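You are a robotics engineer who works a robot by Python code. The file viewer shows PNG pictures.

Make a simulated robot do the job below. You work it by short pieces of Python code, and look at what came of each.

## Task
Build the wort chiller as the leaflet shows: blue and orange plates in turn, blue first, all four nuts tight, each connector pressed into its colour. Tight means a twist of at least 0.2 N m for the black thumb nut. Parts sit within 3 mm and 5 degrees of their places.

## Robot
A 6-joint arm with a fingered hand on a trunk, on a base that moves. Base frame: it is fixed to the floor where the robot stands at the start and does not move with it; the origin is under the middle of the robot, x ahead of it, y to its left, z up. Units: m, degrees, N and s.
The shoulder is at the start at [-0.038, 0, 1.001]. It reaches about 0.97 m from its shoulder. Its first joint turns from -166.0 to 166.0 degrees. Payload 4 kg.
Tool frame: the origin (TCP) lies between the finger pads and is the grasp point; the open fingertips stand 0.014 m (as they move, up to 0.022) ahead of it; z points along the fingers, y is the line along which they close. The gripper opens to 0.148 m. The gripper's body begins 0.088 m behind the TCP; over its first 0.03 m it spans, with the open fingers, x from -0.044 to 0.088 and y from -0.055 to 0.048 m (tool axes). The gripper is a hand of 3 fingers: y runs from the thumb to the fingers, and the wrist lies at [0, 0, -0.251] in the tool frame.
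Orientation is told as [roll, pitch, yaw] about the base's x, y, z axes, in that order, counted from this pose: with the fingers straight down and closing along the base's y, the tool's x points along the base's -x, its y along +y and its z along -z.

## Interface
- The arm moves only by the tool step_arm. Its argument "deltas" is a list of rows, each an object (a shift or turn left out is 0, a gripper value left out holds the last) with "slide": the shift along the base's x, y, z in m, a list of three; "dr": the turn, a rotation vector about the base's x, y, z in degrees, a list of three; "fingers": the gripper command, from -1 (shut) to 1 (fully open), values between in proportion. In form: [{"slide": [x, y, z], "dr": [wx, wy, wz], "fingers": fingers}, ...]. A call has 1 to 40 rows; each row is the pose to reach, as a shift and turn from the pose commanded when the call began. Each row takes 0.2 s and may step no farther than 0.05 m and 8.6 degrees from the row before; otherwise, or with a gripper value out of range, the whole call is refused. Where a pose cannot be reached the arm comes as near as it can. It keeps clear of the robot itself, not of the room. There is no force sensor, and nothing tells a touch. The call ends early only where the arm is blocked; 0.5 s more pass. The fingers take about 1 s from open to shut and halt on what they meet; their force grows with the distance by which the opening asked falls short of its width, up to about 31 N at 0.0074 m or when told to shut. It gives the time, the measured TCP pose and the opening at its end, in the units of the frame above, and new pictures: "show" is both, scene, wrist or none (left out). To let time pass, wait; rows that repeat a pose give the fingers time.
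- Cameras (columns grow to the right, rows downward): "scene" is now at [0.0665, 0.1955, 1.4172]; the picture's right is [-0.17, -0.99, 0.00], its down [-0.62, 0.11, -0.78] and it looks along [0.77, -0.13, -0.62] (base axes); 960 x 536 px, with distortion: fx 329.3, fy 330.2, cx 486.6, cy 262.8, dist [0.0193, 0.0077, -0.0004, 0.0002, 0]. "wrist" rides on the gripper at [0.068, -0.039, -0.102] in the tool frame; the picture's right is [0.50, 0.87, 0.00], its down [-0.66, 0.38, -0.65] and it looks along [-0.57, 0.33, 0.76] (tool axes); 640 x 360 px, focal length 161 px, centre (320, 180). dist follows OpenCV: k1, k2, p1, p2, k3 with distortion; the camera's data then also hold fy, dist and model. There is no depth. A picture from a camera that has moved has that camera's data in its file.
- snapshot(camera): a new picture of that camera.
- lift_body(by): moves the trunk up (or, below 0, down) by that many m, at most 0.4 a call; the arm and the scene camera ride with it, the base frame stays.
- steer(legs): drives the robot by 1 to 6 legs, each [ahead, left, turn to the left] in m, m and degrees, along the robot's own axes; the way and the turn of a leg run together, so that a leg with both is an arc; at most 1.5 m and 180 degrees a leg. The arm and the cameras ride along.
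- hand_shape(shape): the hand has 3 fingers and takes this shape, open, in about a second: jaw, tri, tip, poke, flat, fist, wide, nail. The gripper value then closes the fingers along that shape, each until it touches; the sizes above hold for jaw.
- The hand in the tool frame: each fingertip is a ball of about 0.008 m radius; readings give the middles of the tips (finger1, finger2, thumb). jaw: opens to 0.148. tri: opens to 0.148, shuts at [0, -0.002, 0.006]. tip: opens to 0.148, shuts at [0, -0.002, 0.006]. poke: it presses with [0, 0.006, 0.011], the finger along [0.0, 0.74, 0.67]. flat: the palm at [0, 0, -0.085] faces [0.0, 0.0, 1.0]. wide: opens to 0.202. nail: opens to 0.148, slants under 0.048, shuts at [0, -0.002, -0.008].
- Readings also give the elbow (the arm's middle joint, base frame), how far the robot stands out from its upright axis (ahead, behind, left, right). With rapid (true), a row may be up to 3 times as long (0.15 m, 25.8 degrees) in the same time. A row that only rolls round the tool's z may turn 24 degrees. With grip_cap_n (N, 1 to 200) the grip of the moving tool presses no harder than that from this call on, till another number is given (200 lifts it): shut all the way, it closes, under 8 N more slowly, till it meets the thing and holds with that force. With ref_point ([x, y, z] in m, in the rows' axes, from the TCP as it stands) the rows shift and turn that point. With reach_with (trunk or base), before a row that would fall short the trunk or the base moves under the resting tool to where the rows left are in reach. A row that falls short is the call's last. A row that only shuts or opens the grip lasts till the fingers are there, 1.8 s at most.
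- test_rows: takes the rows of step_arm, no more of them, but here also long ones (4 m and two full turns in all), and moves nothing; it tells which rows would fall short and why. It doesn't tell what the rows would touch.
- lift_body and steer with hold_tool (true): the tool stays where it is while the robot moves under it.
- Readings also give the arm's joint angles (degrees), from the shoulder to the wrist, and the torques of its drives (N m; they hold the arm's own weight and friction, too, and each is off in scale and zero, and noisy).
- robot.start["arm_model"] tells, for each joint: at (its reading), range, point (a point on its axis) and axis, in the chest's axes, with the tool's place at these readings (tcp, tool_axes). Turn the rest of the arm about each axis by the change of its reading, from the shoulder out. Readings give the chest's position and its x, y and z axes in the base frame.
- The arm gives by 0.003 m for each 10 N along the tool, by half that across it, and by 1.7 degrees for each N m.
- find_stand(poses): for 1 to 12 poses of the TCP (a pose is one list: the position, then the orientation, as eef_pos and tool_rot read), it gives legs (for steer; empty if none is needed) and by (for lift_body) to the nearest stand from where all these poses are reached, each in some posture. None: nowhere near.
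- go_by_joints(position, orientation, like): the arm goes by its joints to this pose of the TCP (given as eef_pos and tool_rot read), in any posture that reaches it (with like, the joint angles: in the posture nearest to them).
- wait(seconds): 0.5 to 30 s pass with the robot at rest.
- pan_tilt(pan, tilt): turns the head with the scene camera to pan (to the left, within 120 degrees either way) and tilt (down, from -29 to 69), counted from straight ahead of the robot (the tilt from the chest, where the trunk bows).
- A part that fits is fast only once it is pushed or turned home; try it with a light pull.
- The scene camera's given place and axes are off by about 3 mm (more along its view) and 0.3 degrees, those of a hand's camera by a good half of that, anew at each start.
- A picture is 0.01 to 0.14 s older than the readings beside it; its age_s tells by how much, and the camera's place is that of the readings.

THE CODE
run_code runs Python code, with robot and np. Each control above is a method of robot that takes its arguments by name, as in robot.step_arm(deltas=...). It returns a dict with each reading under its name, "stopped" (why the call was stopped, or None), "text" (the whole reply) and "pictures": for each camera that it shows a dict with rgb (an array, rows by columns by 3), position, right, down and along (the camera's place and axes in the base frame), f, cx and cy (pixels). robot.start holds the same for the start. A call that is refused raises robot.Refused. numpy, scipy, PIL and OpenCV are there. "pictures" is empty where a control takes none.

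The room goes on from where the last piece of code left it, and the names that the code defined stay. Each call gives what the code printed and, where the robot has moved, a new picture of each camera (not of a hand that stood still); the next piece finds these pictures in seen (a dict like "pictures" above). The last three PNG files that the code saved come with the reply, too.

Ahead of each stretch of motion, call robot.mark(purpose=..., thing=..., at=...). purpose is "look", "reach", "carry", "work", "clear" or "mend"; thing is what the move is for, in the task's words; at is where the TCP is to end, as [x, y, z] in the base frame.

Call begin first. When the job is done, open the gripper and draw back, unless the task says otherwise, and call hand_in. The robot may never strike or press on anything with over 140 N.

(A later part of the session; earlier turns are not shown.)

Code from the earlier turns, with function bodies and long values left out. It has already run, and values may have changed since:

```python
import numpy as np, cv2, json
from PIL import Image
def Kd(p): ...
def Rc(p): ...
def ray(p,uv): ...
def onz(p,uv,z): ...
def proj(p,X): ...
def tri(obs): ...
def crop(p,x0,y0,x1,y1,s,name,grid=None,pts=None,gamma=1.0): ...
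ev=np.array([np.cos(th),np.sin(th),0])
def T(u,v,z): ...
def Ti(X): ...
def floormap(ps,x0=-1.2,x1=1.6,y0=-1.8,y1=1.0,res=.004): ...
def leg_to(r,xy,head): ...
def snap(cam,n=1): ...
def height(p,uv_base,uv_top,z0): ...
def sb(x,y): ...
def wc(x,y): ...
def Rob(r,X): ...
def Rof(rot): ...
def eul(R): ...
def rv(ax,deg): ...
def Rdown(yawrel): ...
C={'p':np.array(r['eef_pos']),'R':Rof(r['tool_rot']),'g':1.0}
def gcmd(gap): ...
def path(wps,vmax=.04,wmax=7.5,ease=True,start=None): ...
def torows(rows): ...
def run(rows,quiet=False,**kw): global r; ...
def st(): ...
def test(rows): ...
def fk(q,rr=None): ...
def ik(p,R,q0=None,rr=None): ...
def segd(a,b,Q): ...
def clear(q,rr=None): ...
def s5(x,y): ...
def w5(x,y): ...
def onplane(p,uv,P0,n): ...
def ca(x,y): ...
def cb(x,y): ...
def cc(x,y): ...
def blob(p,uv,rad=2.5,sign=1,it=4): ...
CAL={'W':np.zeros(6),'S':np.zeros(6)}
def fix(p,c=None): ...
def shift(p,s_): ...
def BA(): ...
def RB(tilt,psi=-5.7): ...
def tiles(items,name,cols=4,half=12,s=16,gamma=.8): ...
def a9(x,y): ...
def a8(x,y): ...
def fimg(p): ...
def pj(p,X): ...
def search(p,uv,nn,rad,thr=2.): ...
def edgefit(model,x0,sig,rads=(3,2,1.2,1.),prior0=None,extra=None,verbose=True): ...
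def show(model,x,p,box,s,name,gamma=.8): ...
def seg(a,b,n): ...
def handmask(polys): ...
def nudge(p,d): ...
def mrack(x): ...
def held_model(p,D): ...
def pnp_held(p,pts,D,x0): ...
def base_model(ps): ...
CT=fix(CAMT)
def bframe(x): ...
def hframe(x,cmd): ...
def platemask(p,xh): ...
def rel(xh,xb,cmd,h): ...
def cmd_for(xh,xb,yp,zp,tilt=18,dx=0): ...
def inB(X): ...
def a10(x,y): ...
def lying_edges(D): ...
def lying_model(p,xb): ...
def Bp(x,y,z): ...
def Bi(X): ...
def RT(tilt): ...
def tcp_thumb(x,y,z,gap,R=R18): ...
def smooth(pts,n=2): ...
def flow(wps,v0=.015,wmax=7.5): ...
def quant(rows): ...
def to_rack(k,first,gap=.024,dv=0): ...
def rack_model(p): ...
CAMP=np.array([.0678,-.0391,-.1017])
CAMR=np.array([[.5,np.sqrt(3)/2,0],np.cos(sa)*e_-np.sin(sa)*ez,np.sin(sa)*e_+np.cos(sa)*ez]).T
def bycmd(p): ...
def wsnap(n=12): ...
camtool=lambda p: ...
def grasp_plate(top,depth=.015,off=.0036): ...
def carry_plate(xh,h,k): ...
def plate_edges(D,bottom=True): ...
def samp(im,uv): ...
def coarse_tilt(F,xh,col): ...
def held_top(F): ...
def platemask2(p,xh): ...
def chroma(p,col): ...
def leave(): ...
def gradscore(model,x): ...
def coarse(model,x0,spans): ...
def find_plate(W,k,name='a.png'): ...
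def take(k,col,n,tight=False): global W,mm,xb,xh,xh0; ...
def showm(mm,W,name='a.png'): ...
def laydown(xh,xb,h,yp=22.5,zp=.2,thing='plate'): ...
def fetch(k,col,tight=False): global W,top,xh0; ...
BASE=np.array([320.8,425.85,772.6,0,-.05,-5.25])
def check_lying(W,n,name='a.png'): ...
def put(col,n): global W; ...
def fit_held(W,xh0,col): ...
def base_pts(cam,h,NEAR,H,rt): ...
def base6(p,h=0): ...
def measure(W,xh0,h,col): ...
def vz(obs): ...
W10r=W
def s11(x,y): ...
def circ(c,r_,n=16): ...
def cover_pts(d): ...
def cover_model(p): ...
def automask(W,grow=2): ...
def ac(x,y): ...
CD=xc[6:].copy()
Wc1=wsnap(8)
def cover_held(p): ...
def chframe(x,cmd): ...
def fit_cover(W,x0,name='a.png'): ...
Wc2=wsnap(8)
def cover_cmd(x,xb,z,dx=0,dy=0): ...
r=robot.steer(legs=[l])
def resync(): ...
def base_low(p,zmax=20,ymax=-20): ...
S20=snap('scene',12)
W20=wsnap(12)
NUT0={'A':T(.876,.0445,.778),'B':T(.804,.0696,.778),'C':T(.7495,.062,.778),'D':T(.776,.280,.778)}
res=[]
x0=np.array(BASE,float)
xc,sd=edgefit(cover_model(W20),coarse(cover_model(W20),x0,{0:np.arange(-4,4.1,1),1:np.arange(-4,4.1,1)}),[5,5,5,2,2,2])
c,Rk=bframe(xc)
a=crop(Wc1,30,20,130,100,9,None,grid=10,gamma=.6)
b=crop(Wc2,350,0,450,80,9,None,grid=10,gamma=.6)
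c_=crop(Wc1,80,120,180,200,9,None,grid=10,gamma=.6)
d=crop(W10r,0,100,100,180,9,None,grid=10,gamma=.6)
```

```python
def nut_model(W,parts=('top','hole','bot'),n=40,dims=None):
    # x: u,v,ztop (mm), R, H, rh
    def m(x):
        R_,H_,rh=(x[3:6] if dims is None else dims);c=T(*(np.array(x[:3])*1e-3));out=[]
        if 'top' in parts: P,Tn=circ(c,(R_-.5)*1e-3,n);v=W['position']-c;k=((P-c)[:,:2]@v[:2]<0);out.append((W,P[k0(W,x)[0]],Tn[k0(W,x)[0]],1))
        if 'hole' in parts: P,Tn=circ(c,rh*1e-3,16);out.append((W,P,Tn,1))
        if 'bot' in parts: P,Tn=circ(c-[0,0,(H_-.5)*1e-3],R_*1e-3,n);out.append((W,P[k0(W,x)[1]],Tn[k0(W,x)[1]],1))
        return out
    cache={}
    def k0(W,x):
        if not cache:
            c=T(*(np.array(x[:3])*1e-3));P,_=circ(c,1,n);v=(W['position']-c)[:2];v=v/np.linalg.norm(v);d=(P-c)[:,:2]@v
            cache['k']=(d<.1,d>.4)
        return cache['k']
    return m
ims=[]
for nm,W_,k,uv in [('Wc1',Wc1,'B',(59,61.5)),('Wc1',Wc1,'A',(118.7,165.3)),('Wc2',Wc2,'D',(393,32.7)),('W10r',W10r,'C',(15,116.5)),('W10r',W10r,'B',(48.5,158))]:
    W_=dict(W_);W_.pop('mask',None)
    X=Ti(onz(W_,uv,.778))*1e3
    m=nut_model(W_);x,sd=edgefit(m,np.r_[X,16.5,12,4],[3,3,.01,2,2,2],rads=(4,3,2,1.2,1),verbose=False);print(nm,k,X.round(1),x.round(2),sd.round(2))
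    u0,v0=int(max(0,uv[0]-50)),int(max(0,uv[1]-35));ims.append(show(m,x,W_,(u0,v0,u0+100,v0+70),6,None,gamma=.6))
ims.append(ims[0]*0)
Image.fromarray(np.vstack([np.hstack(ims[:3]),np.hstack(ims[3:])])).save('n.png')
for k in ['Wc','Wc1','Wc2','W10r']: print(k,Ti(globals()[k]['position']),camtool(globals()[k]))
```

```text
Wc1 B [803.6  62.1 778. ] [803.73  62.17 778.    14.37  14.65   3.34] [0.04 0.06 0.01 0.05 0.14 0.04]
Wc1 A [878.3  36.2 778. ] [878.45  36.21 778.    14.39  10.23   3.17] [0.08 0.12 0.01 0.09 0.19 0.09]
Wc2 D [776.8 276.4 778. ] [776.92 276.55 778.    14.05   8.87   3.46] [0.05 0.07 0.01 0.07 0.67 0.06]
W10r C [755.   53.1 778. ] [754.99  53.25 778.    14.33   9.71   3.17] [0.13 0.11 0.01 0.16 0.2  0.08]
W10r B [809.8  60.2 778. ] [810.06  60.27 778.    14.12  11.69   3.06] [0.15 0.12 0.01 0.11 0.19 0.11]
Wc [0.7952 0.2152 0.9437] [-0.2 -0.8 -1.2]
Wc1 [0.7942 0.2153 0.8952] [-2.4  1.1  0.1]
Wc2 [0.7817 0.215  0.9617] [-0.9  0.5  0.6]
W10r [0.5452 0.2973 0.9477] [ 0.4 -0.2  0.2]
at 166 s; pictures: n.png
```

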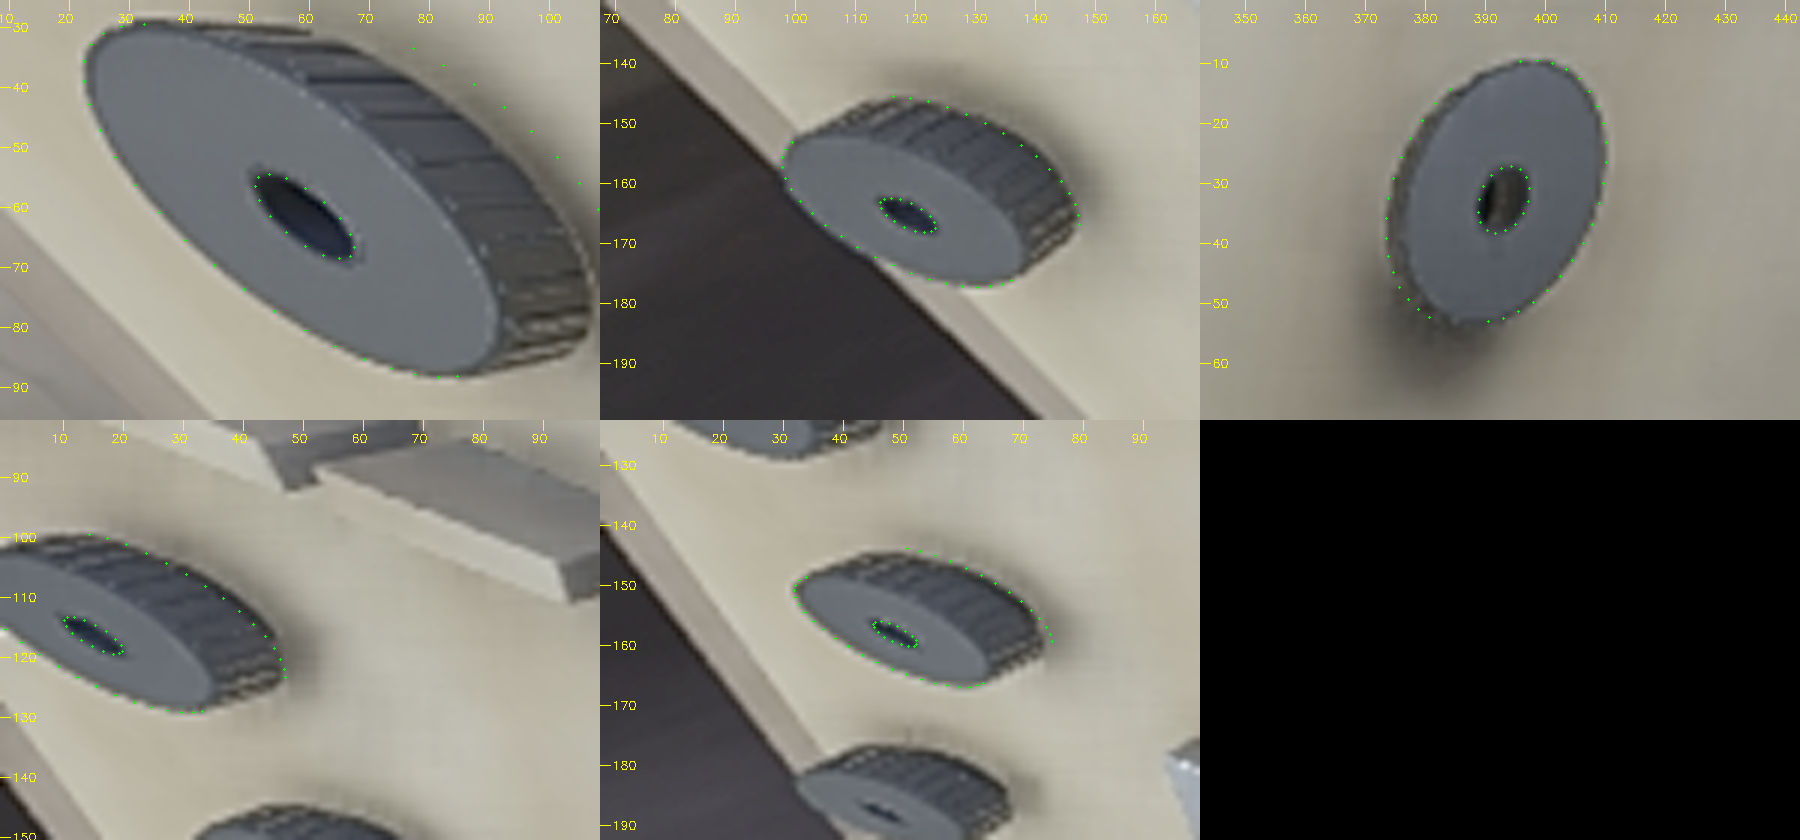

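```python
G={'A':(878,36),'B':(806,61),'C':(754,54),'D':(777,276.5)}
views={k:{a:b for a,b in globals()[k].items() if a!='mask'} for k in ['Wc','Wc1','Wc2','W10r']}
NUT={}
for k,g_ in G.items():
    obs=[]
    for nm,W_ in views.items():
        X=T(g_[0]*1e-3,g_[1]*1e-3,.778)
        if (X-W_['position'])@W_['along']<.03: continue
        uv=pj(W_,X)[0]
        if not(12<uv[0]<628 and 8<uv[1]<255): continue
        m=nut_model(W_,dims=(14.25,10,3.3));x0=coarse(m,[*g_,778],{0:np.arange(-7,7.1,1),1:np.arange(-7,7.1,1)})
        x,sd=edgefit(m,x0,[3,3,5],rads=(2,1.2,1),verbose=False);print(k,nm,x.round(1),sd.round(2))
        obs.append((W_,pj(W_,T(*(x*1e-3)))[0]))
    if len(obs)>1:
        X,e=tri(obs);print('  ->',k,Ti(X)*1e3,e)
Sx=fix(S20)
print(CAL)
crop(S20,650,220,810,330,10,'n.png',grid=10,pts=[proj(Sx,T(g_[0]*1e-3,g_[1]*1e-3,.778)) for g_ in G.values()])
```

```text
A Wc [877.2  38.  777.6] [0.3  0.65 0.62]
A Wc1 [878.   37.2 778.7] [0.32 0.68 0.45]
A Wc2 [877.8  37.6 776.7] [0.81 1.65 1.59]
A W10r [885.   33.7 777.6] [1.47 1.16 0.75]
  -> A [875.2065  42.1976 782.0804] [array([-0.4,  0.2]), array([-0.5, -0.3]), array([-0.4,  0.1]), array([ 1.3, -0. ])]
B Wc [802.6  63.5 777.3] [0.05 0.4  0.44]
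B Wc1 [803.7  62.3 778.2] [0.04 0.3  0.23]
B Wc2 [804.2  61.5 775. ] [0.09 0.5  0.6 ]
B W10r [812.1  58.4 776.7] [1.04 0.95 0.67]
  -> B [802.9823  67.2677 782.1366] [array([-0.3,  1. ]), array([-1.1, -0.8]), array([-0.4, -0.5]), array([1.2, 0.1])]
C W10r [756.4  51.6 776.9] [0.94 1.07 0.76]
D Wc2 [776.8 277.8 774.5] [0.06 0.22 0.6 ]
D W10r [771.4 275.5 775.3] [2.16 0.34 1.74]
  -> D [776.1942 276.705  772.5927] [array([-1.8, -0.8]), array([0.8, 0.8])]
{'W': array([ 1.435 , -0.4237,  0.2454,  0.2053,  0.2008, -0.1483]), 'S': array([-0.6299,  1.5471, -2.6041,  0.1766, -0.118 , -0.1477])}
at 166 s; pictures: n.png
```

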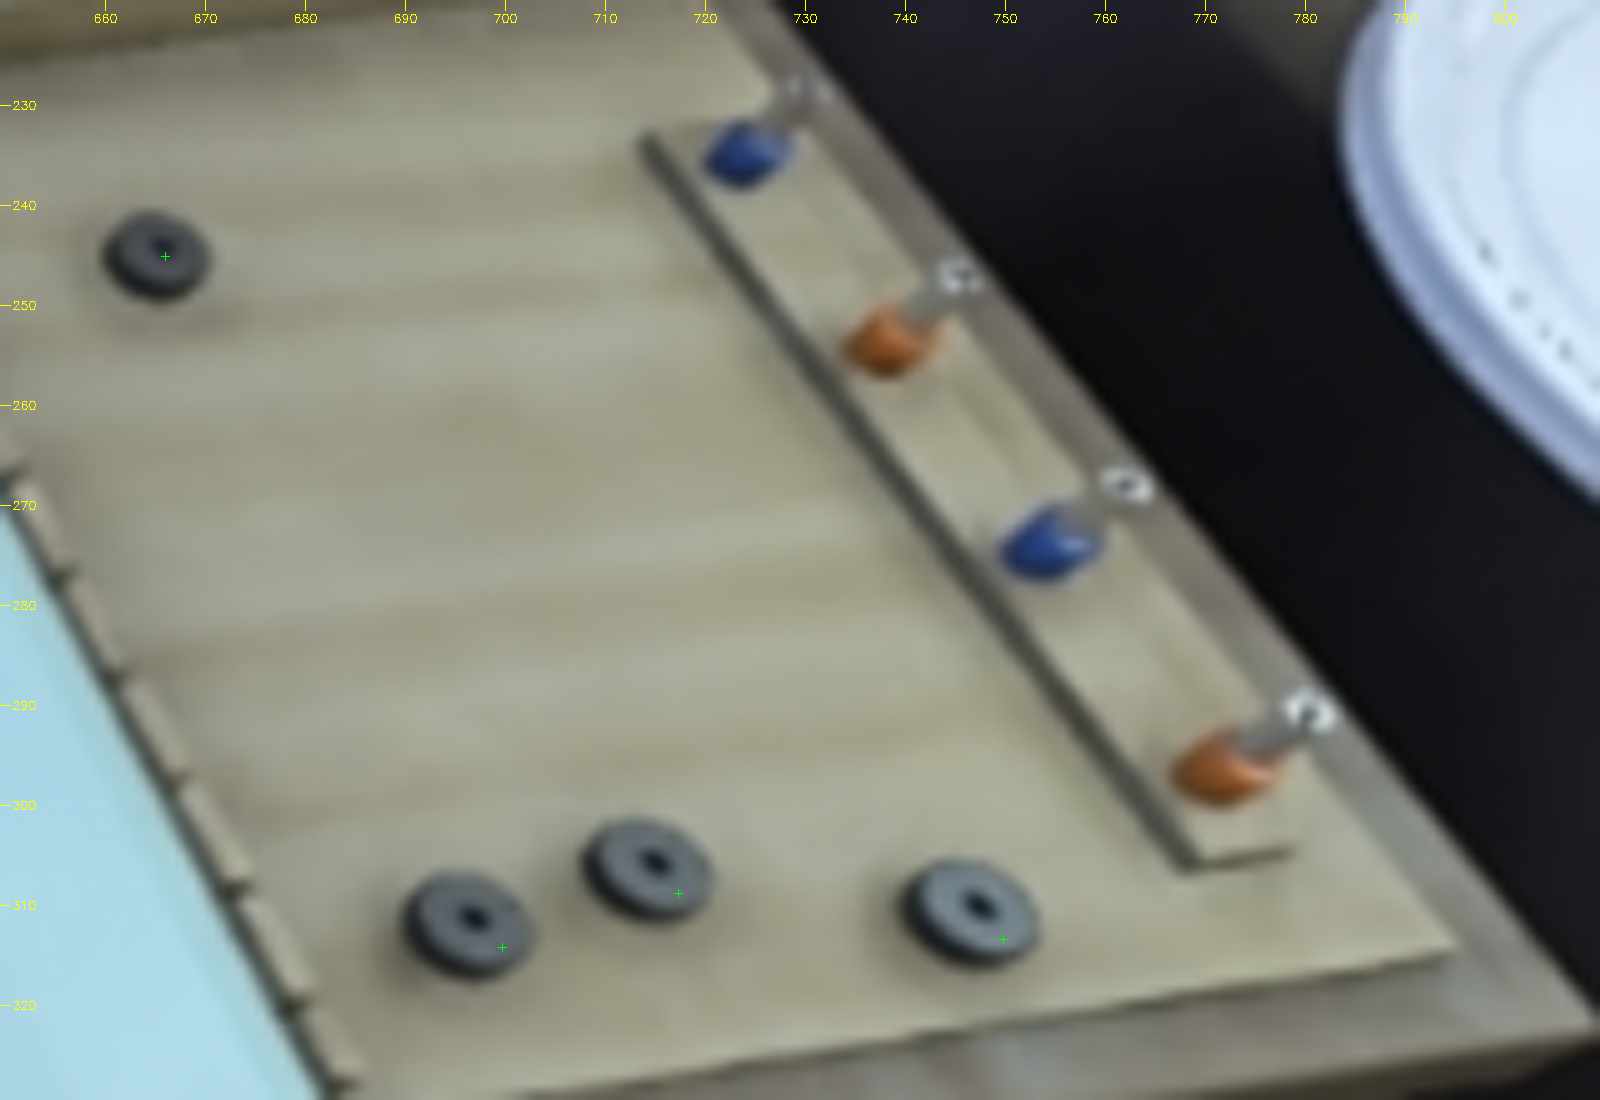

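```python
SU={'A':(747.6,310.0),'B':(715.1,305.6),'C':(697.0,311.2),'D':(665.9,244.1)}
OBS={}
for k,g_ in G.items():
    obs=[(Sx,SU[k])];nms=['S']
    for nm,W_ in views.items():
        X=T(g_[0]*1e-3,g_[1]*1e-3,.778)
        if (X-W_['position'])@W_['along']<.03: continue
        uv=pj(W_,X)[0]
        if not(12<uv[0]<628 and 8<uv[1]<255): continue
        if k=='D' and nm=='W10r': continue
        m=nut_model(W_,dims=(14.25,10,3.3));x0=coarse(m,[*g_,778],{0:np.arange(-7,7.1,1),1:np.arange(-7,7.1,1)})
        x,sd=edgefit(m,x0,[3,3,5],rads=(2,1.2,1),verbose=False)
        obs.append((W_,pj(W_,T(*(x*1e-3)))[0]));nms.append(nm)
    X,e=tri(obs);print(k,(Ti(X)*1e3).round(1),dict(zip(nms,e)));OBS[k]=obs
    for z in (.780,.782,.784): print('   z',z,[ (Ti(onz(p_,uv,z))[:2]*1e3).round(1).tolist() for p_,uv in obs])
```

```text
A [874.3  43.5 783. ] {'S': array([0.3, 0.1]), 'Wc': array([-0.3, -0.1]), 'Wc1': array([-0.9, -0.5]), 'Wc2': array([-0.2, -0.2]), 'W10r': array([1.5, 0.4])}
   z 0.78 [[876.7, 45.0], [876.0, 40.5], [877.0, 39.2], [876.1, 40.7], [880.3, 37.4]]
   z 0.782 [[874.8, 44.2], [875.0, 42.7], [875.6, 42.2], [875.1, 42.7], [876.3, 40.5]]
   z 0.784 [[872.9, 43.5], [874.0, 44.8], [874.2, 45.3], [874.0, 44.6], [872.3, 43.6]]
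B [802.6  68.1 782.7] {'S': array([0.4, 0.1]), 'Wc': array([-0.2,  0.4]), 'Wc1': array([-1.5, -1.5]), 'Wc2': array([-0.2, -0.9]), 'W10r': array([1.4, 0.4])}
   z 0.78 [[804.0, 69.6], [802.5, 66.0], [803.5, 64.7], [803.6, 65.6], [806.9, 63.1]]
   z 0.782 [[802.3, 68.9], [802.4, 67.8], [803.4, 67.3], [803.4, 67.3], [803.8, 65.9]]
   z 0.784 [[800.6, 68.1], [802.3, 69.6], [803.2, 69.9], [803.2, 68.9], [800.6, 68.7]]
C [748.   61.2 783.4] {'S': array([ 0.1, -0.1]), 'W10r': array([ 0.1, -0.2])}
   z 0.78 [[750.3, 62.3], [752.6, 56.1]]
   z 0.782 [[748.8, 61.6], [750.1, 59.0]]
   z 0.784 [[747.2, 60.8], [747.7, 61.8]]
D [776.5 277.  780.8] {'S': array([0.3, 0.4]), 'Wc2': array([ 1.8, -0.8])}
   z 0.78 [[777.0, 279.0], [776.9, 276.0]]
   z 0.782 [[775.3, 277.7], [777.0, 275.3]]
   z 0.784 [[773.7, 276.3], [777.0, 274.6]]
at 166 s; pictures: none, as the robot has not moved
```

```python
NUT={'A':np.array([874.3,43.8,783.]),'B':np.array([802.5,68.5,783.]),'C':np.array([748.2,61.2,783.]),'D':np.array([776,276.,782.5])}
ROD={'NL':(-45.5,-29.3),'NR':(45.5,-29.3),'FL':(-45.5,29.3),'FR':(45.5,29.3)}
for k,(x,y) in ROD.items():
    p_=Bp(x,y,53+15);print(k,Ti(p_),test([(p_+[0,0,.03],Rdown(0),-1),(p_,Rdown(0),-1)]))
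    print(robot.find_stand(poses=[list(p_)+[0,0,46.6]])['text'].split('time')[0])
for k,X in NUT.items():
    p_=T(*(X*1e-3))+[0,0,.004];print(k,test([(C['p']+[0,0,.05],C['R'],-1),(p_+[0,0,.1],Rdown(60),-1),(p_,Rdown(60),-1)]))
ctr=np.r_[r['robot x, y, heading'][:2],0]
for sg in (1,-1):
    rows=[(ctr+rv([0,0,1],sg*a)@(C['p']-ctr-.03*ev)+[0,0,.03],rv([0,0,1],sg*a)@C['R'],-1) for a in range(10,170,10)]
    print(sg,test(rows))
print(Ti(onz(Sx,(674,306),.789)),Ti(onz(Sx,(680,318),.789)))
```

```text
NL [0.2728 0.4008 0.8406] every row is in reach

legs: [[0.45, 0.6, 0.0]]
by: 0.0
NR [0.3634 0.3925 0.8406] every row is in reach

legs: []
by: 0.0
FL [0.2781 0.4592 0.8406] would fall short: row 1, 2 (row 1: the arm is stretched; short by 0.03 m and 18.0 degrees; no clear posture reaches the last pose from here; it does with the base 0.1 m ahead and 0.0 to the left; it does with the tool turned by [30.0, 1.0, 0.0] degrees about the base axes; with reach_with the robot looks for a place from which the rows are in reach)

legs: [[0.525, 0.6, 0.0]]
by: 0.0
FR [0.3687 0.4509 0.8406] would fall short: row 1, 2 (row 1: the arm is stretched; short by 0.018 m and 10.0 degrees; no clear posture reaches the last pose from here; it does with the base 0.1 m ahead and 0.0 to the left; it does with the tool turned by [11.0, -10.0, 0.0] degrees about the base axes; with reach_with the robot looks for a place from which the rows are in reach)

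legs: [[0.525, 0.6, 0.0]]
by: 0.0
A would fall short: row 2, 3 (row 2: joint 6 at its end (1 is at the shoulder); short by 0.159 m and 24.0 degrees; another posture of the arm reaches the last pose; with reach_with the robot looks for a place from which the rows are in reach)

B would fall short: row 2, 3 (row 2: joint 6 at its end (1 is at the shoulder); short by 0.126 m and 20.0 degrees; another posture of the arm reaches the last pose; with reach_with the robot looks for a place from which the rows are in reach)

C would fall short: row 2, 3 (row 2: joint 6 at its end (1 is at the shoulder); short by 0.106 m and 19.0 degrees; another posture of the arm reaches the last pose; with reach_with the robot looks for a place from which the rows are in reach)

D would fall short: row 2, 3 (row 2: joint 6 at its end (1 is at the shoulder); short by 0.057 m and 12.0 degrees; another posture of the arm reaches the last pose; with reach_with the robot looks for a place from which the rows are in reach)

1 every row is in reach

-1 every row is in reach

[0.6941 0.082  0.789 ] [0.6922 0.0484 0.789 ]
at 166 s; pictures: scene, wrist
```

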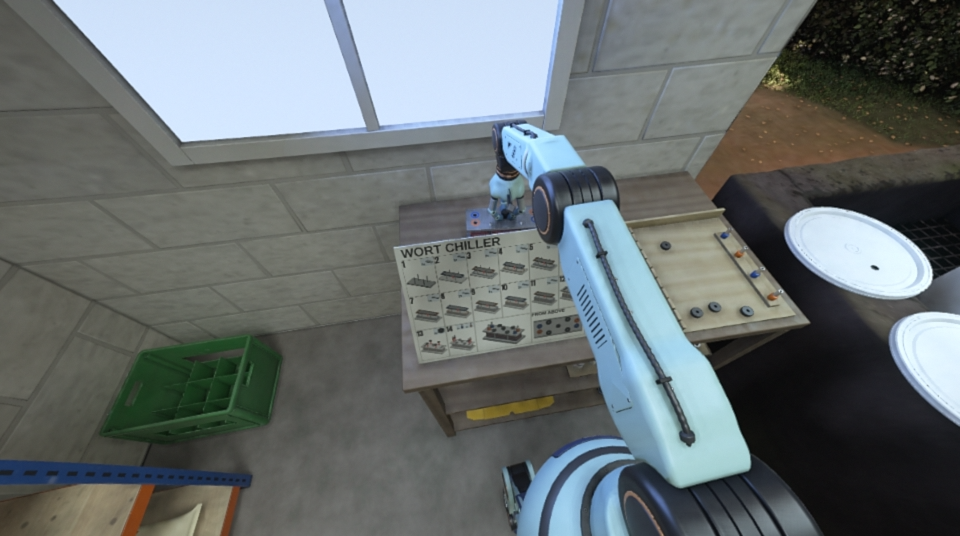

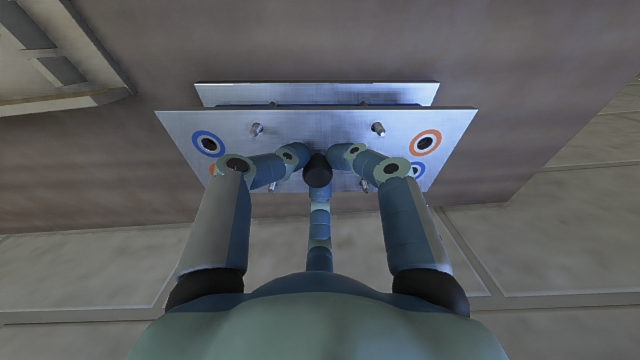

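```python
gN=gcmd(.042)
robot.mark(purpose='clear',thing='cover',at=list(C['p']+[0,0,.045]))
pC=T(*(NUT['C']*1e-3))
hov=pC+[0,0,.030]
rows1=[(C['p'],C['R'],gN)]
g_old=C['g'];C['g']=gN
rows2=flow([(C['p']+[0,0,.06],C['R'],gN,.035,.03),(T(.60,.33,.93),Rdown(-15),gN,.048,.12),(hov+[0,0,.05],Rdown(15),gN,.04,.04),(hov,Rdown(15),gN,.010)])
C['g']=g_old
print(len(rows2),test(rows1+rows2))
q=r['joint angles']
for x in rows2[::2]:
    q,e=ik(x[0],x[1],q);print(Ti(x[0]).round(3),clear(q),q.round(0))
```

```text
19 every row is in reach

[0.32  0.424 0.862] [0.224 0.168 0.217] [ -2.  69.   0.  39.  -0.  66. -51.]
[0.342 0.417 0.906] [0.264 0.204 0.21 ] [ -1.  63.   0.  45.   0.  66. -55.]
[0.411 0.393 0.913] [0.298 0.21  0.187] [  5.  57.   0.  55.   1.  62. -66.]
[0.487 0.368 0.92 ] [0.322 0.208 0.165] [ 12.  54.   0.  60.   2.  60. -79.]
[0.564 0.33  0.922] [0.347 0.215 0.162] [ 19.  51.   0.  66.   2.  57. -94.]
[0.629 0.269 0.914] [0.38  0.228 0.18 ] [  27.   48.    0.   76.    3.   52. -110.]
[0.674 0.195 0.896] [0.41  0.247 0.214] [  34.   44.    0.   87.    5.   44. -127.]
[0.714 0.124 0.879] [0.431 0.287 0.254] [  42.   43.    0.   95.    6.   38. -144.]
[0.747 0.064 0.85 ] [0.44  0.328 0.29 ] [  49.   45.    0.   99.    8.   33. -160.]
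[0.748 0.061 0.813] [0.425 0.322 0.289] [  49.   49.    0.   98.    9.   29. -161.]
at 166 s; pictures: scene, wrist
```

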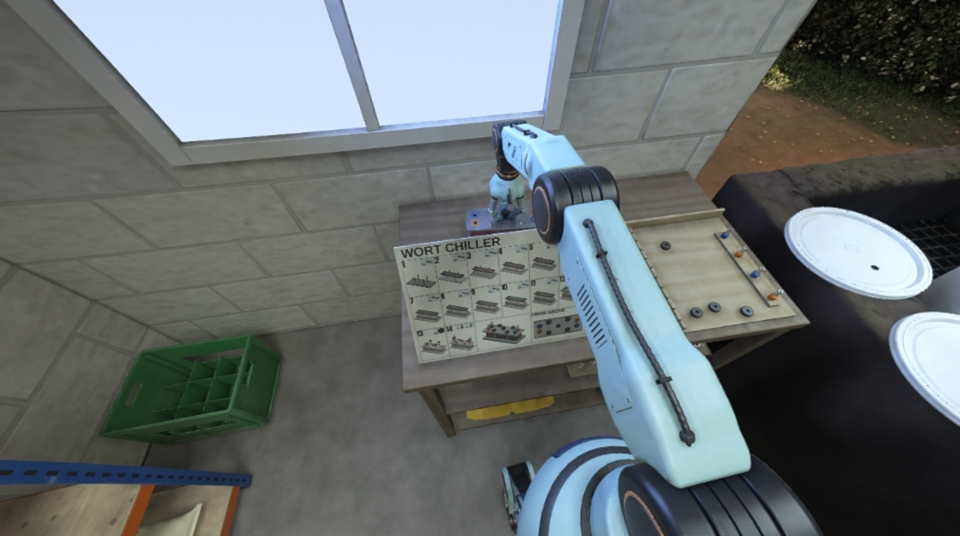

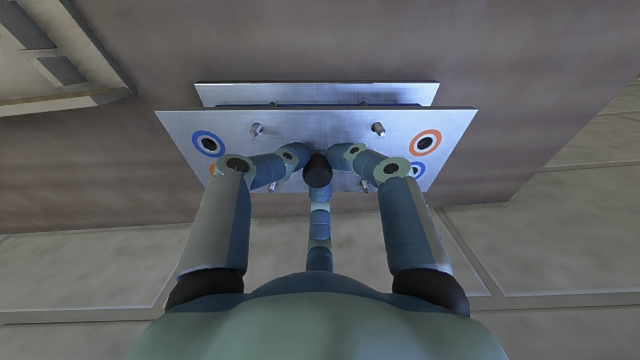

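```python
run(rows1);Wk=wsnap(10)
robot.mark(purpose='reach',thing='black thumb nut',at=list(pC+[0,0,.004]))
run(rows2);Wn=wsnap(10)
Wk['mask']=automask(Wk,2)
xc2,sd=edgefit(cover_model(Wk),xc,[5,5,5,2,2,2]);print(xc.round(2),xc2.round(2),camtool(Wk))
crop(Wn,160,40,480,270,5,'n.png',grid=20,gamma=.8,pts=[pj(Wn,T(*(NUT[k]*1e-3)))[0] for k in 'CB'])
```

```text
t 167.4 uvz [0.321  0.4237 0.8447] err mm [ 1.4 -0.7  0.5] deg [0.3 0.1 0.4] gap 0.043 
  J [-2.3, 70.8, 0.0, 37.9, 0.0, 64.6, -51.8] tq [-0.42, -19.09, -0.28, -6.72, -0.01, -0.07, -0.1] 
  tips [[0.0253, 0.0149, 0.0057], [-0.0253, 0.015, 0.0061], [-0.0004, -0.0287, 0.0056]]
t 171.7 uvz [0.7463 0.0605 0.813 ] err mm [-1.9 -0.7 -0. ] deg [ 0.1 -0.1  0.1] gap 0.0427 
  J [48.6, 49.3, 0.0, 97.9, 9.0, 29.3, -161.2] tq [0.51, -15.16, -0.28, -4.55, -0.08, -0.16, -0.05] 
  tips [[0.0253, 0.0149, 0.0057], [-0.0253, 0.015, 0.0061], [-0.0004, -0.0287, 0.0056]]
n 157 median px 0.16402652047726465
[322.18 425.61 825.53  -0.35  -0.15  -6.06] [322.32 425.59 825.49  -0.69  -0.09  -6.03] [ 0.7 -0.4  0.2]
at 172 s; pictures: scene, wrist, n.png
```

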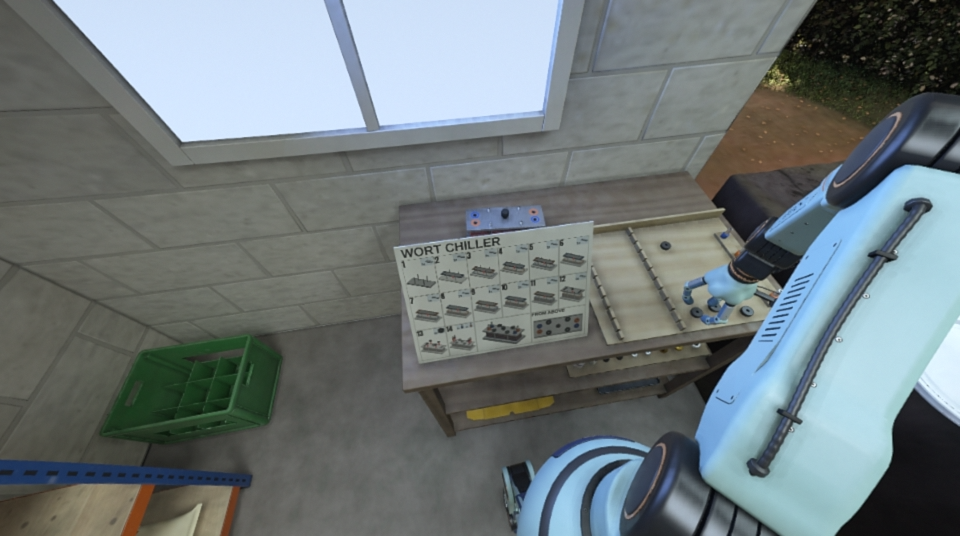

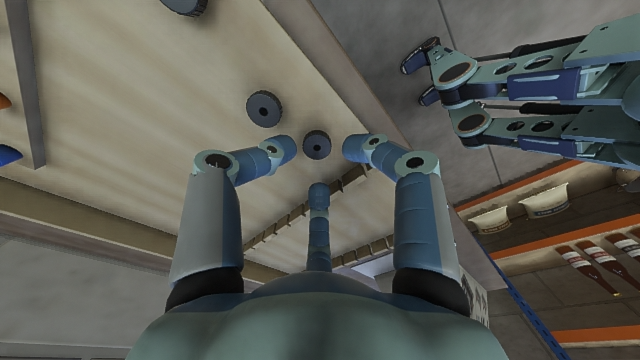

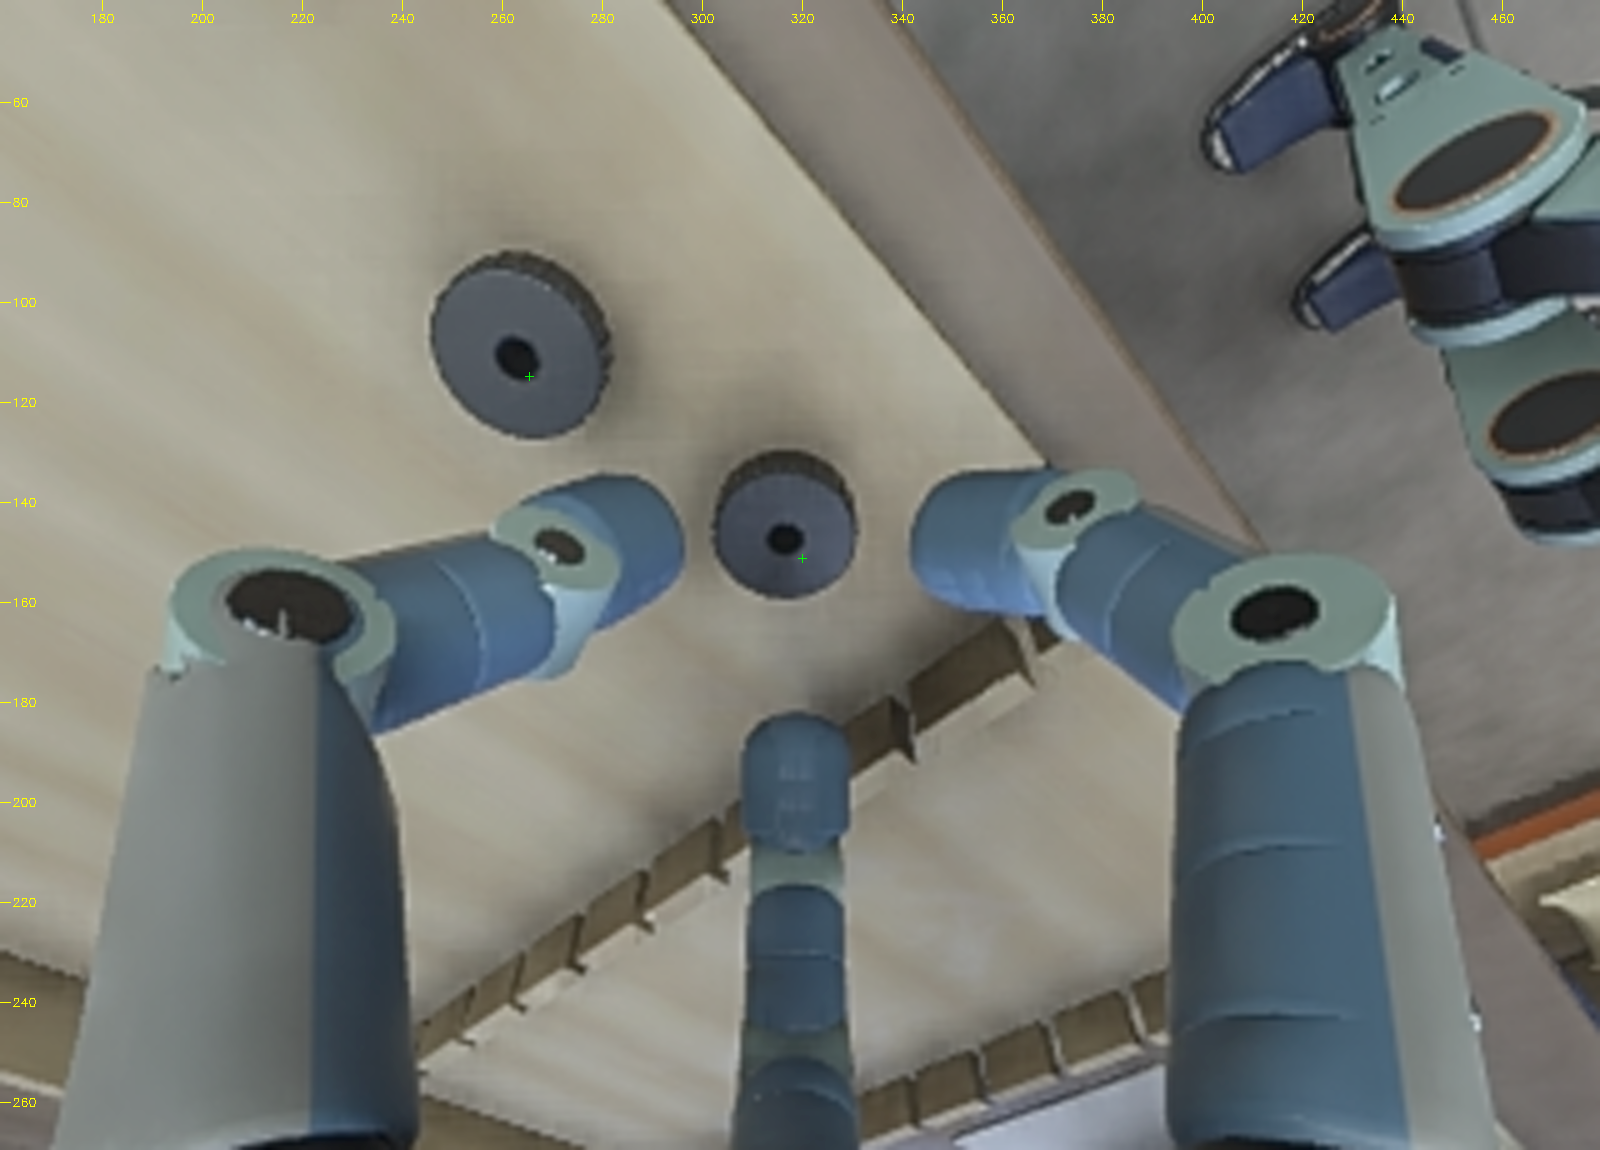

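```python
def raw(W):
    q=dict(W);q['position']=W['rawpos'];return q
print(camtool(Wn))
Wn['mask']=automask(Wn,1)
for k,uv in [('C',(316.6,147.3)),('B',(263,111))]:
    X=Ti(onz(Wn,uv,.783))*1e3;m=nut_model(Wn)
    x,sd=edgefit(m,np.r_[X,13.75,10,3.2],[3,3,.01,2,2,2],rads=(2,1.2,1),verbose=False);print(k,x.round(2),sd.round(2))
    uv=pj(Wn,T(*(x[:3]*1e-3)))[0]
    for Wq in (Wn,raw(Wn)):
        X,e=tri(OBS[k]+[(Wq,uv)]);print('  tri',(Ti(X)*1e3).round(1),e)
    for z in (.781,.783,.785): print('   z',z,(Ti(onz(raw(Wn),uv,z))[:2]*1e3).round(1))
```

```text
[-1.2  0.6  1.3]
C [753.16  60.63 783.    13.57   8.64   3.2 ] [0.08 0.08 0.01 0.09 0.46 0.07]
  tri [750.5  61.  781.5] [array([0.7, 0.2]), array([3.9, 1.1]), array([1.8, 1.2])]
  tri [749.7  61.4 782.2] [array([ 0.4, -0. ]), array([2.9, 0.9]), array([1.7, 0.5])]
   z 0.781 [750.7  62.6]
   z 0.783 [751.5  61.8]
   z 0.785 [752.3  61. ]
B [805.42  67.52 783.    13.66   7.98   3.26] [0.05 0.08 0.01 0.07 0.47 0.06]
  tri [803.2  67.8 782.4] [array([0.6, 0.2]), array([0.5, 1.4]), array([-0.1, -0.2]), array([ 0.2, -0.1]), array([1.7, 0.5]), array([2.4, 2. ])]
  tri [802.9  68.2 782.8] [array([0.5, 0. ]), array([0.2, 0.9]), array([-0.8, -0.8]), array([ 0.1, -0.5]), array([1.7, 0.7]), array([1.9, 0.7])]
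   z 0.781 [804.3  69.7]
   z 0.783 [804.3  68.7]
   z 0.785 [804.2  67.8]
at 172 s; pictures: none, as the robot has not moved
```

```python
pg=T(.7523,.0610,.7863);Rg=C['R']
rows=flow([(pg+[0,0,.008],Rg,gN,.010,.004),(pg,Rg,gN,.004)],v0=.010)+[(pg,Rg,gN),(pg,Rg,-1)]
print(len(rows));run(rows,grip_cap_n=8);Wg=wsnap(10)
def held(W,verbose=True):
    """the held nut's top centre in the tool frame (mm)"""
    W['mask']=automask(W,1);pt,Rt=W['cmd']
    m=nut_model(W,parts=('top','hole'),dims=(13.65,9,3.22));X=Ti(pt+Rt@[0,0,.005])*1e3
    x0=coarse(m,X,{0:np.arange(-4,4.1,1),1:np.arange(-4,4.1,1)})
    x,sd=edgefit(m,x0,[3,3,3],rads=(2,1.2,1),verbose=False)
    t=Rt.T@(T(*(x*1e-3))-pt)*1e3
    if verbose: print('nut',x.round(2),sd.round(2),'in tool',t.round(2))
    return x,t,m
x,t,m=held(Wg);print(camtool(Wg));_=show(m,x,Wg,(270,120,370,200),14,'n.png',gamma=.7)
```

```text
6
t 174.3 uvz [0.7535 0.0624 0.7861] err mm [ 1.2  1.4 -0.2] deg [ 0.3 -0.1 -0. ] gap 0.0228 
  J [48.8, 53.1, 0.0, 95.6, 9.4, 27.7, -161.8] tq [0.88, -15.54, -0.34, -4.38, -0.02, -0.1, -0.1] 
  tips [[0.0155, 0.0089, 0.0048], [-0.0163, 0.0088, 0.0046], [0.0001, -0.0187, 0.0054]]
nut [754.42  59.21 783.99] [0.48 0.5  0.89] in tool [ 2.28 -1.59  2.31]
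[0.1 1.3 0.4]
at 174 s; pictures: scene, wrist, n.png
```

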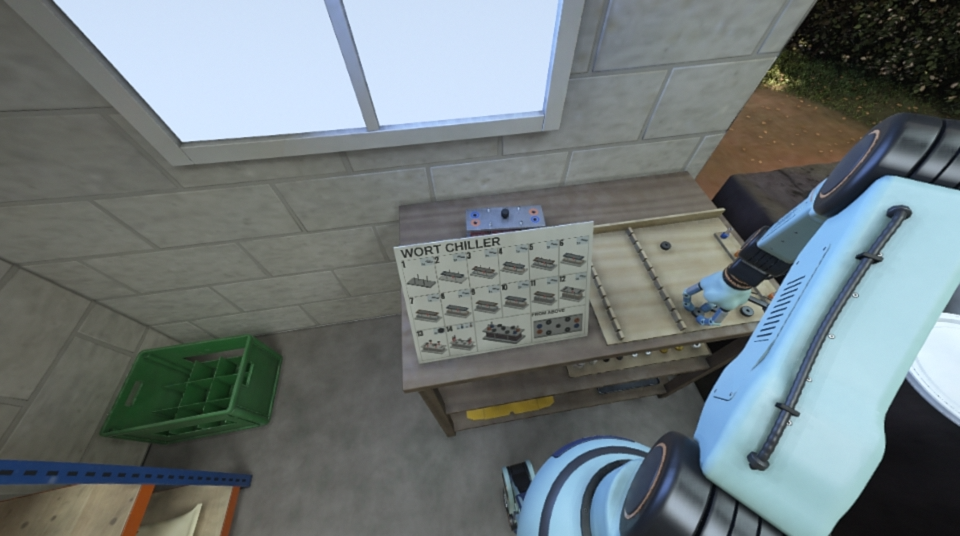

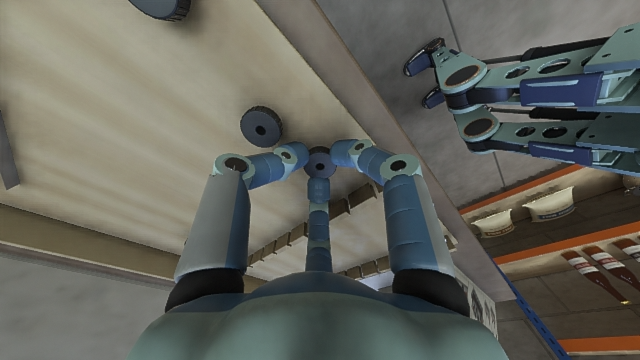

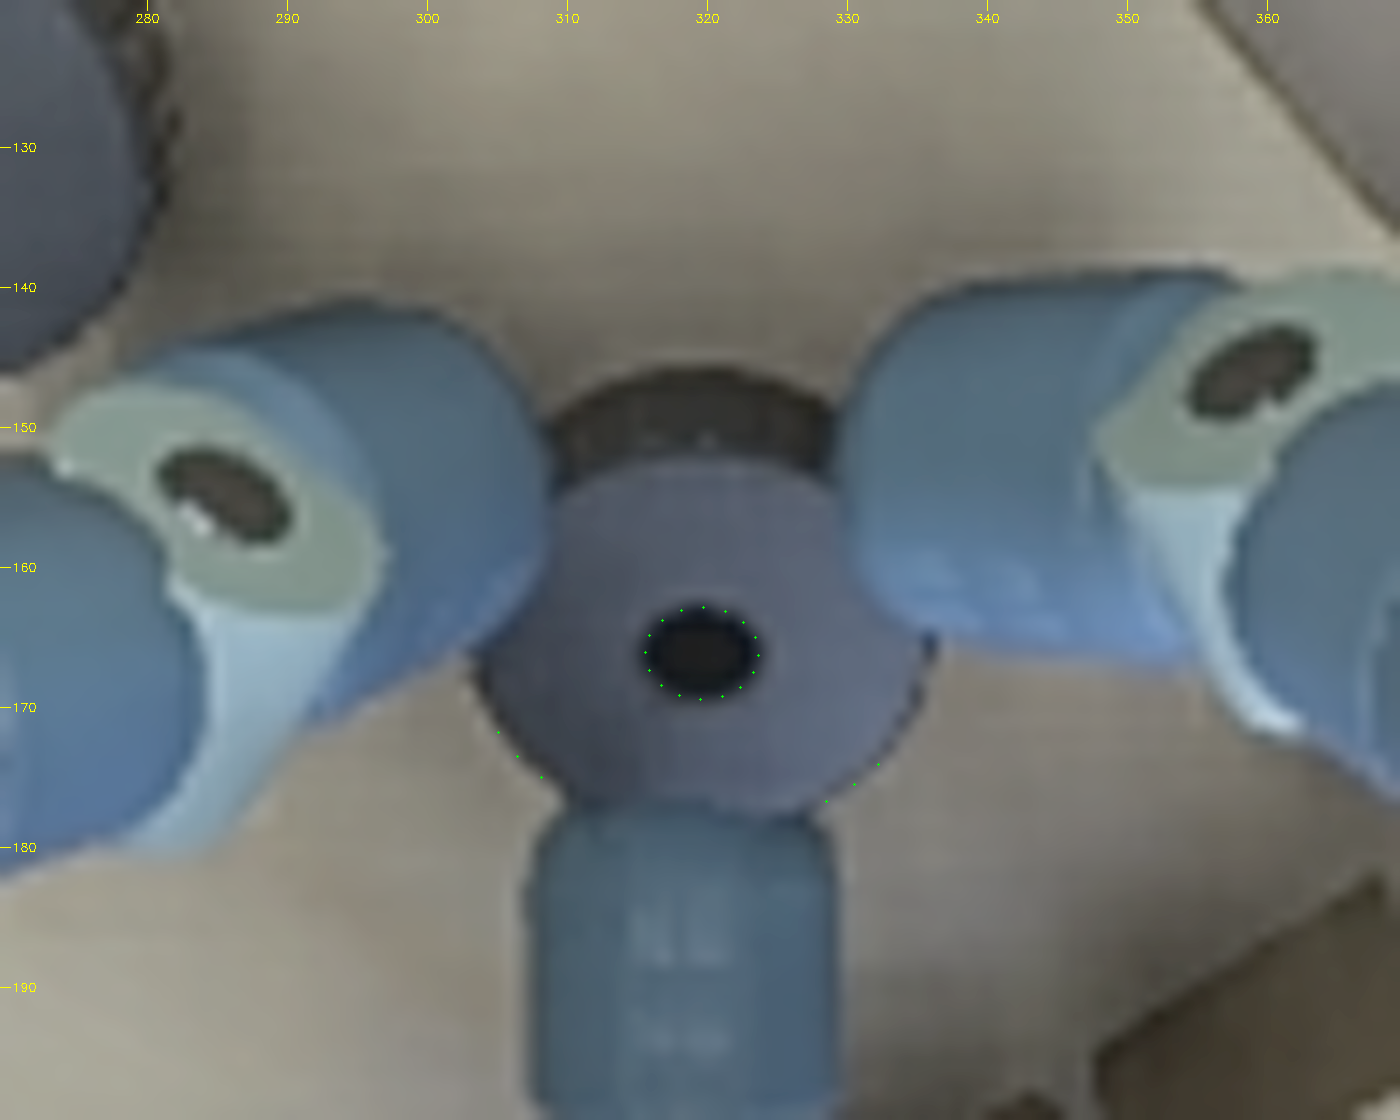

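```python
pg=pg+[0,0,-.0025];g2=gcmd(.033)
run([(C['p'],Rg,g2),(pg,Rg,g2),(pg,Rg,-1)],grip_cap_n=8);Wg2=wsnap(10)
def held(W,verbose=True):
    """the held nut's top centre in the tool frame (mm), taking it as centred between the tips"""
    W['mask']=automask(W,1);pt,Rt=W['cmd']
    m=nut_model(W,parts=('top','hole'),dims=(13.95,10,3.28));X=Ti(pt+Rt@[0,0,.004])*1e3
    x0=coarse(m,X,{0:np.arange(-4,4.1,1),1:np.arange(-4,4.1,1)})
    x,sd=edgefit(m,x0,[3,3,3],rads=(2,1.2,1),verbose=False)
    t=Rt.T@(T(*(x*1e-3))-pt)*1e3
    P=np.array(W['tips'])[:,:2]*1e3;cc=np.linalg.solve(2*(P[1:]-P[0]),(P[1:]**2).sum(1)-(P[0]**2).sum())
    o=CT['position']*1e3;d=t-o;s=((cc-o[:2])@d[:2])/(d[:2]@d[:2]);t2=o+s*d
    if verbose: print('nut free fit',t.round(2),'tips centre',cc.round(2),'r',np.linalg.norm(P[0]-cc).round(2),'-> top centre',t2.round(2))
    return x,t2,m
x,t,m=held(Wg2);print(camtool(Wg2));_=show(m,x,Wg2,(270,120,370,200),14,'n.png',gamma=.7)
```

```text
t 176.5 uvz [0.7538 0.0617 0.7834] err mm [ 1.5  0.7 -0.4] deg [ 0.3 -0.1 -0. ] gap 0.0227 
  J [48.8, 53.4, 0.0, 95.6, 9.5, 27.5, -161.9] tq [0.9, -15.44, -0.31, -4.32, -0.02, -0.09, -0.09] 
  tips [[0.0162, 0.009, 0.006], [-0.0174, 0.0095, 0.0048], [0.0001, -0.0187, 0.0054]]
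nut free fit [ 0.66 -1.01  1.97] tips centre [-0.73  0.31] r 19.03 -> top centre [-0.97 -0.12  4.46]
[1.  1.4 0.5]
at 176 s; pictures: scene, wrist, n.png
```

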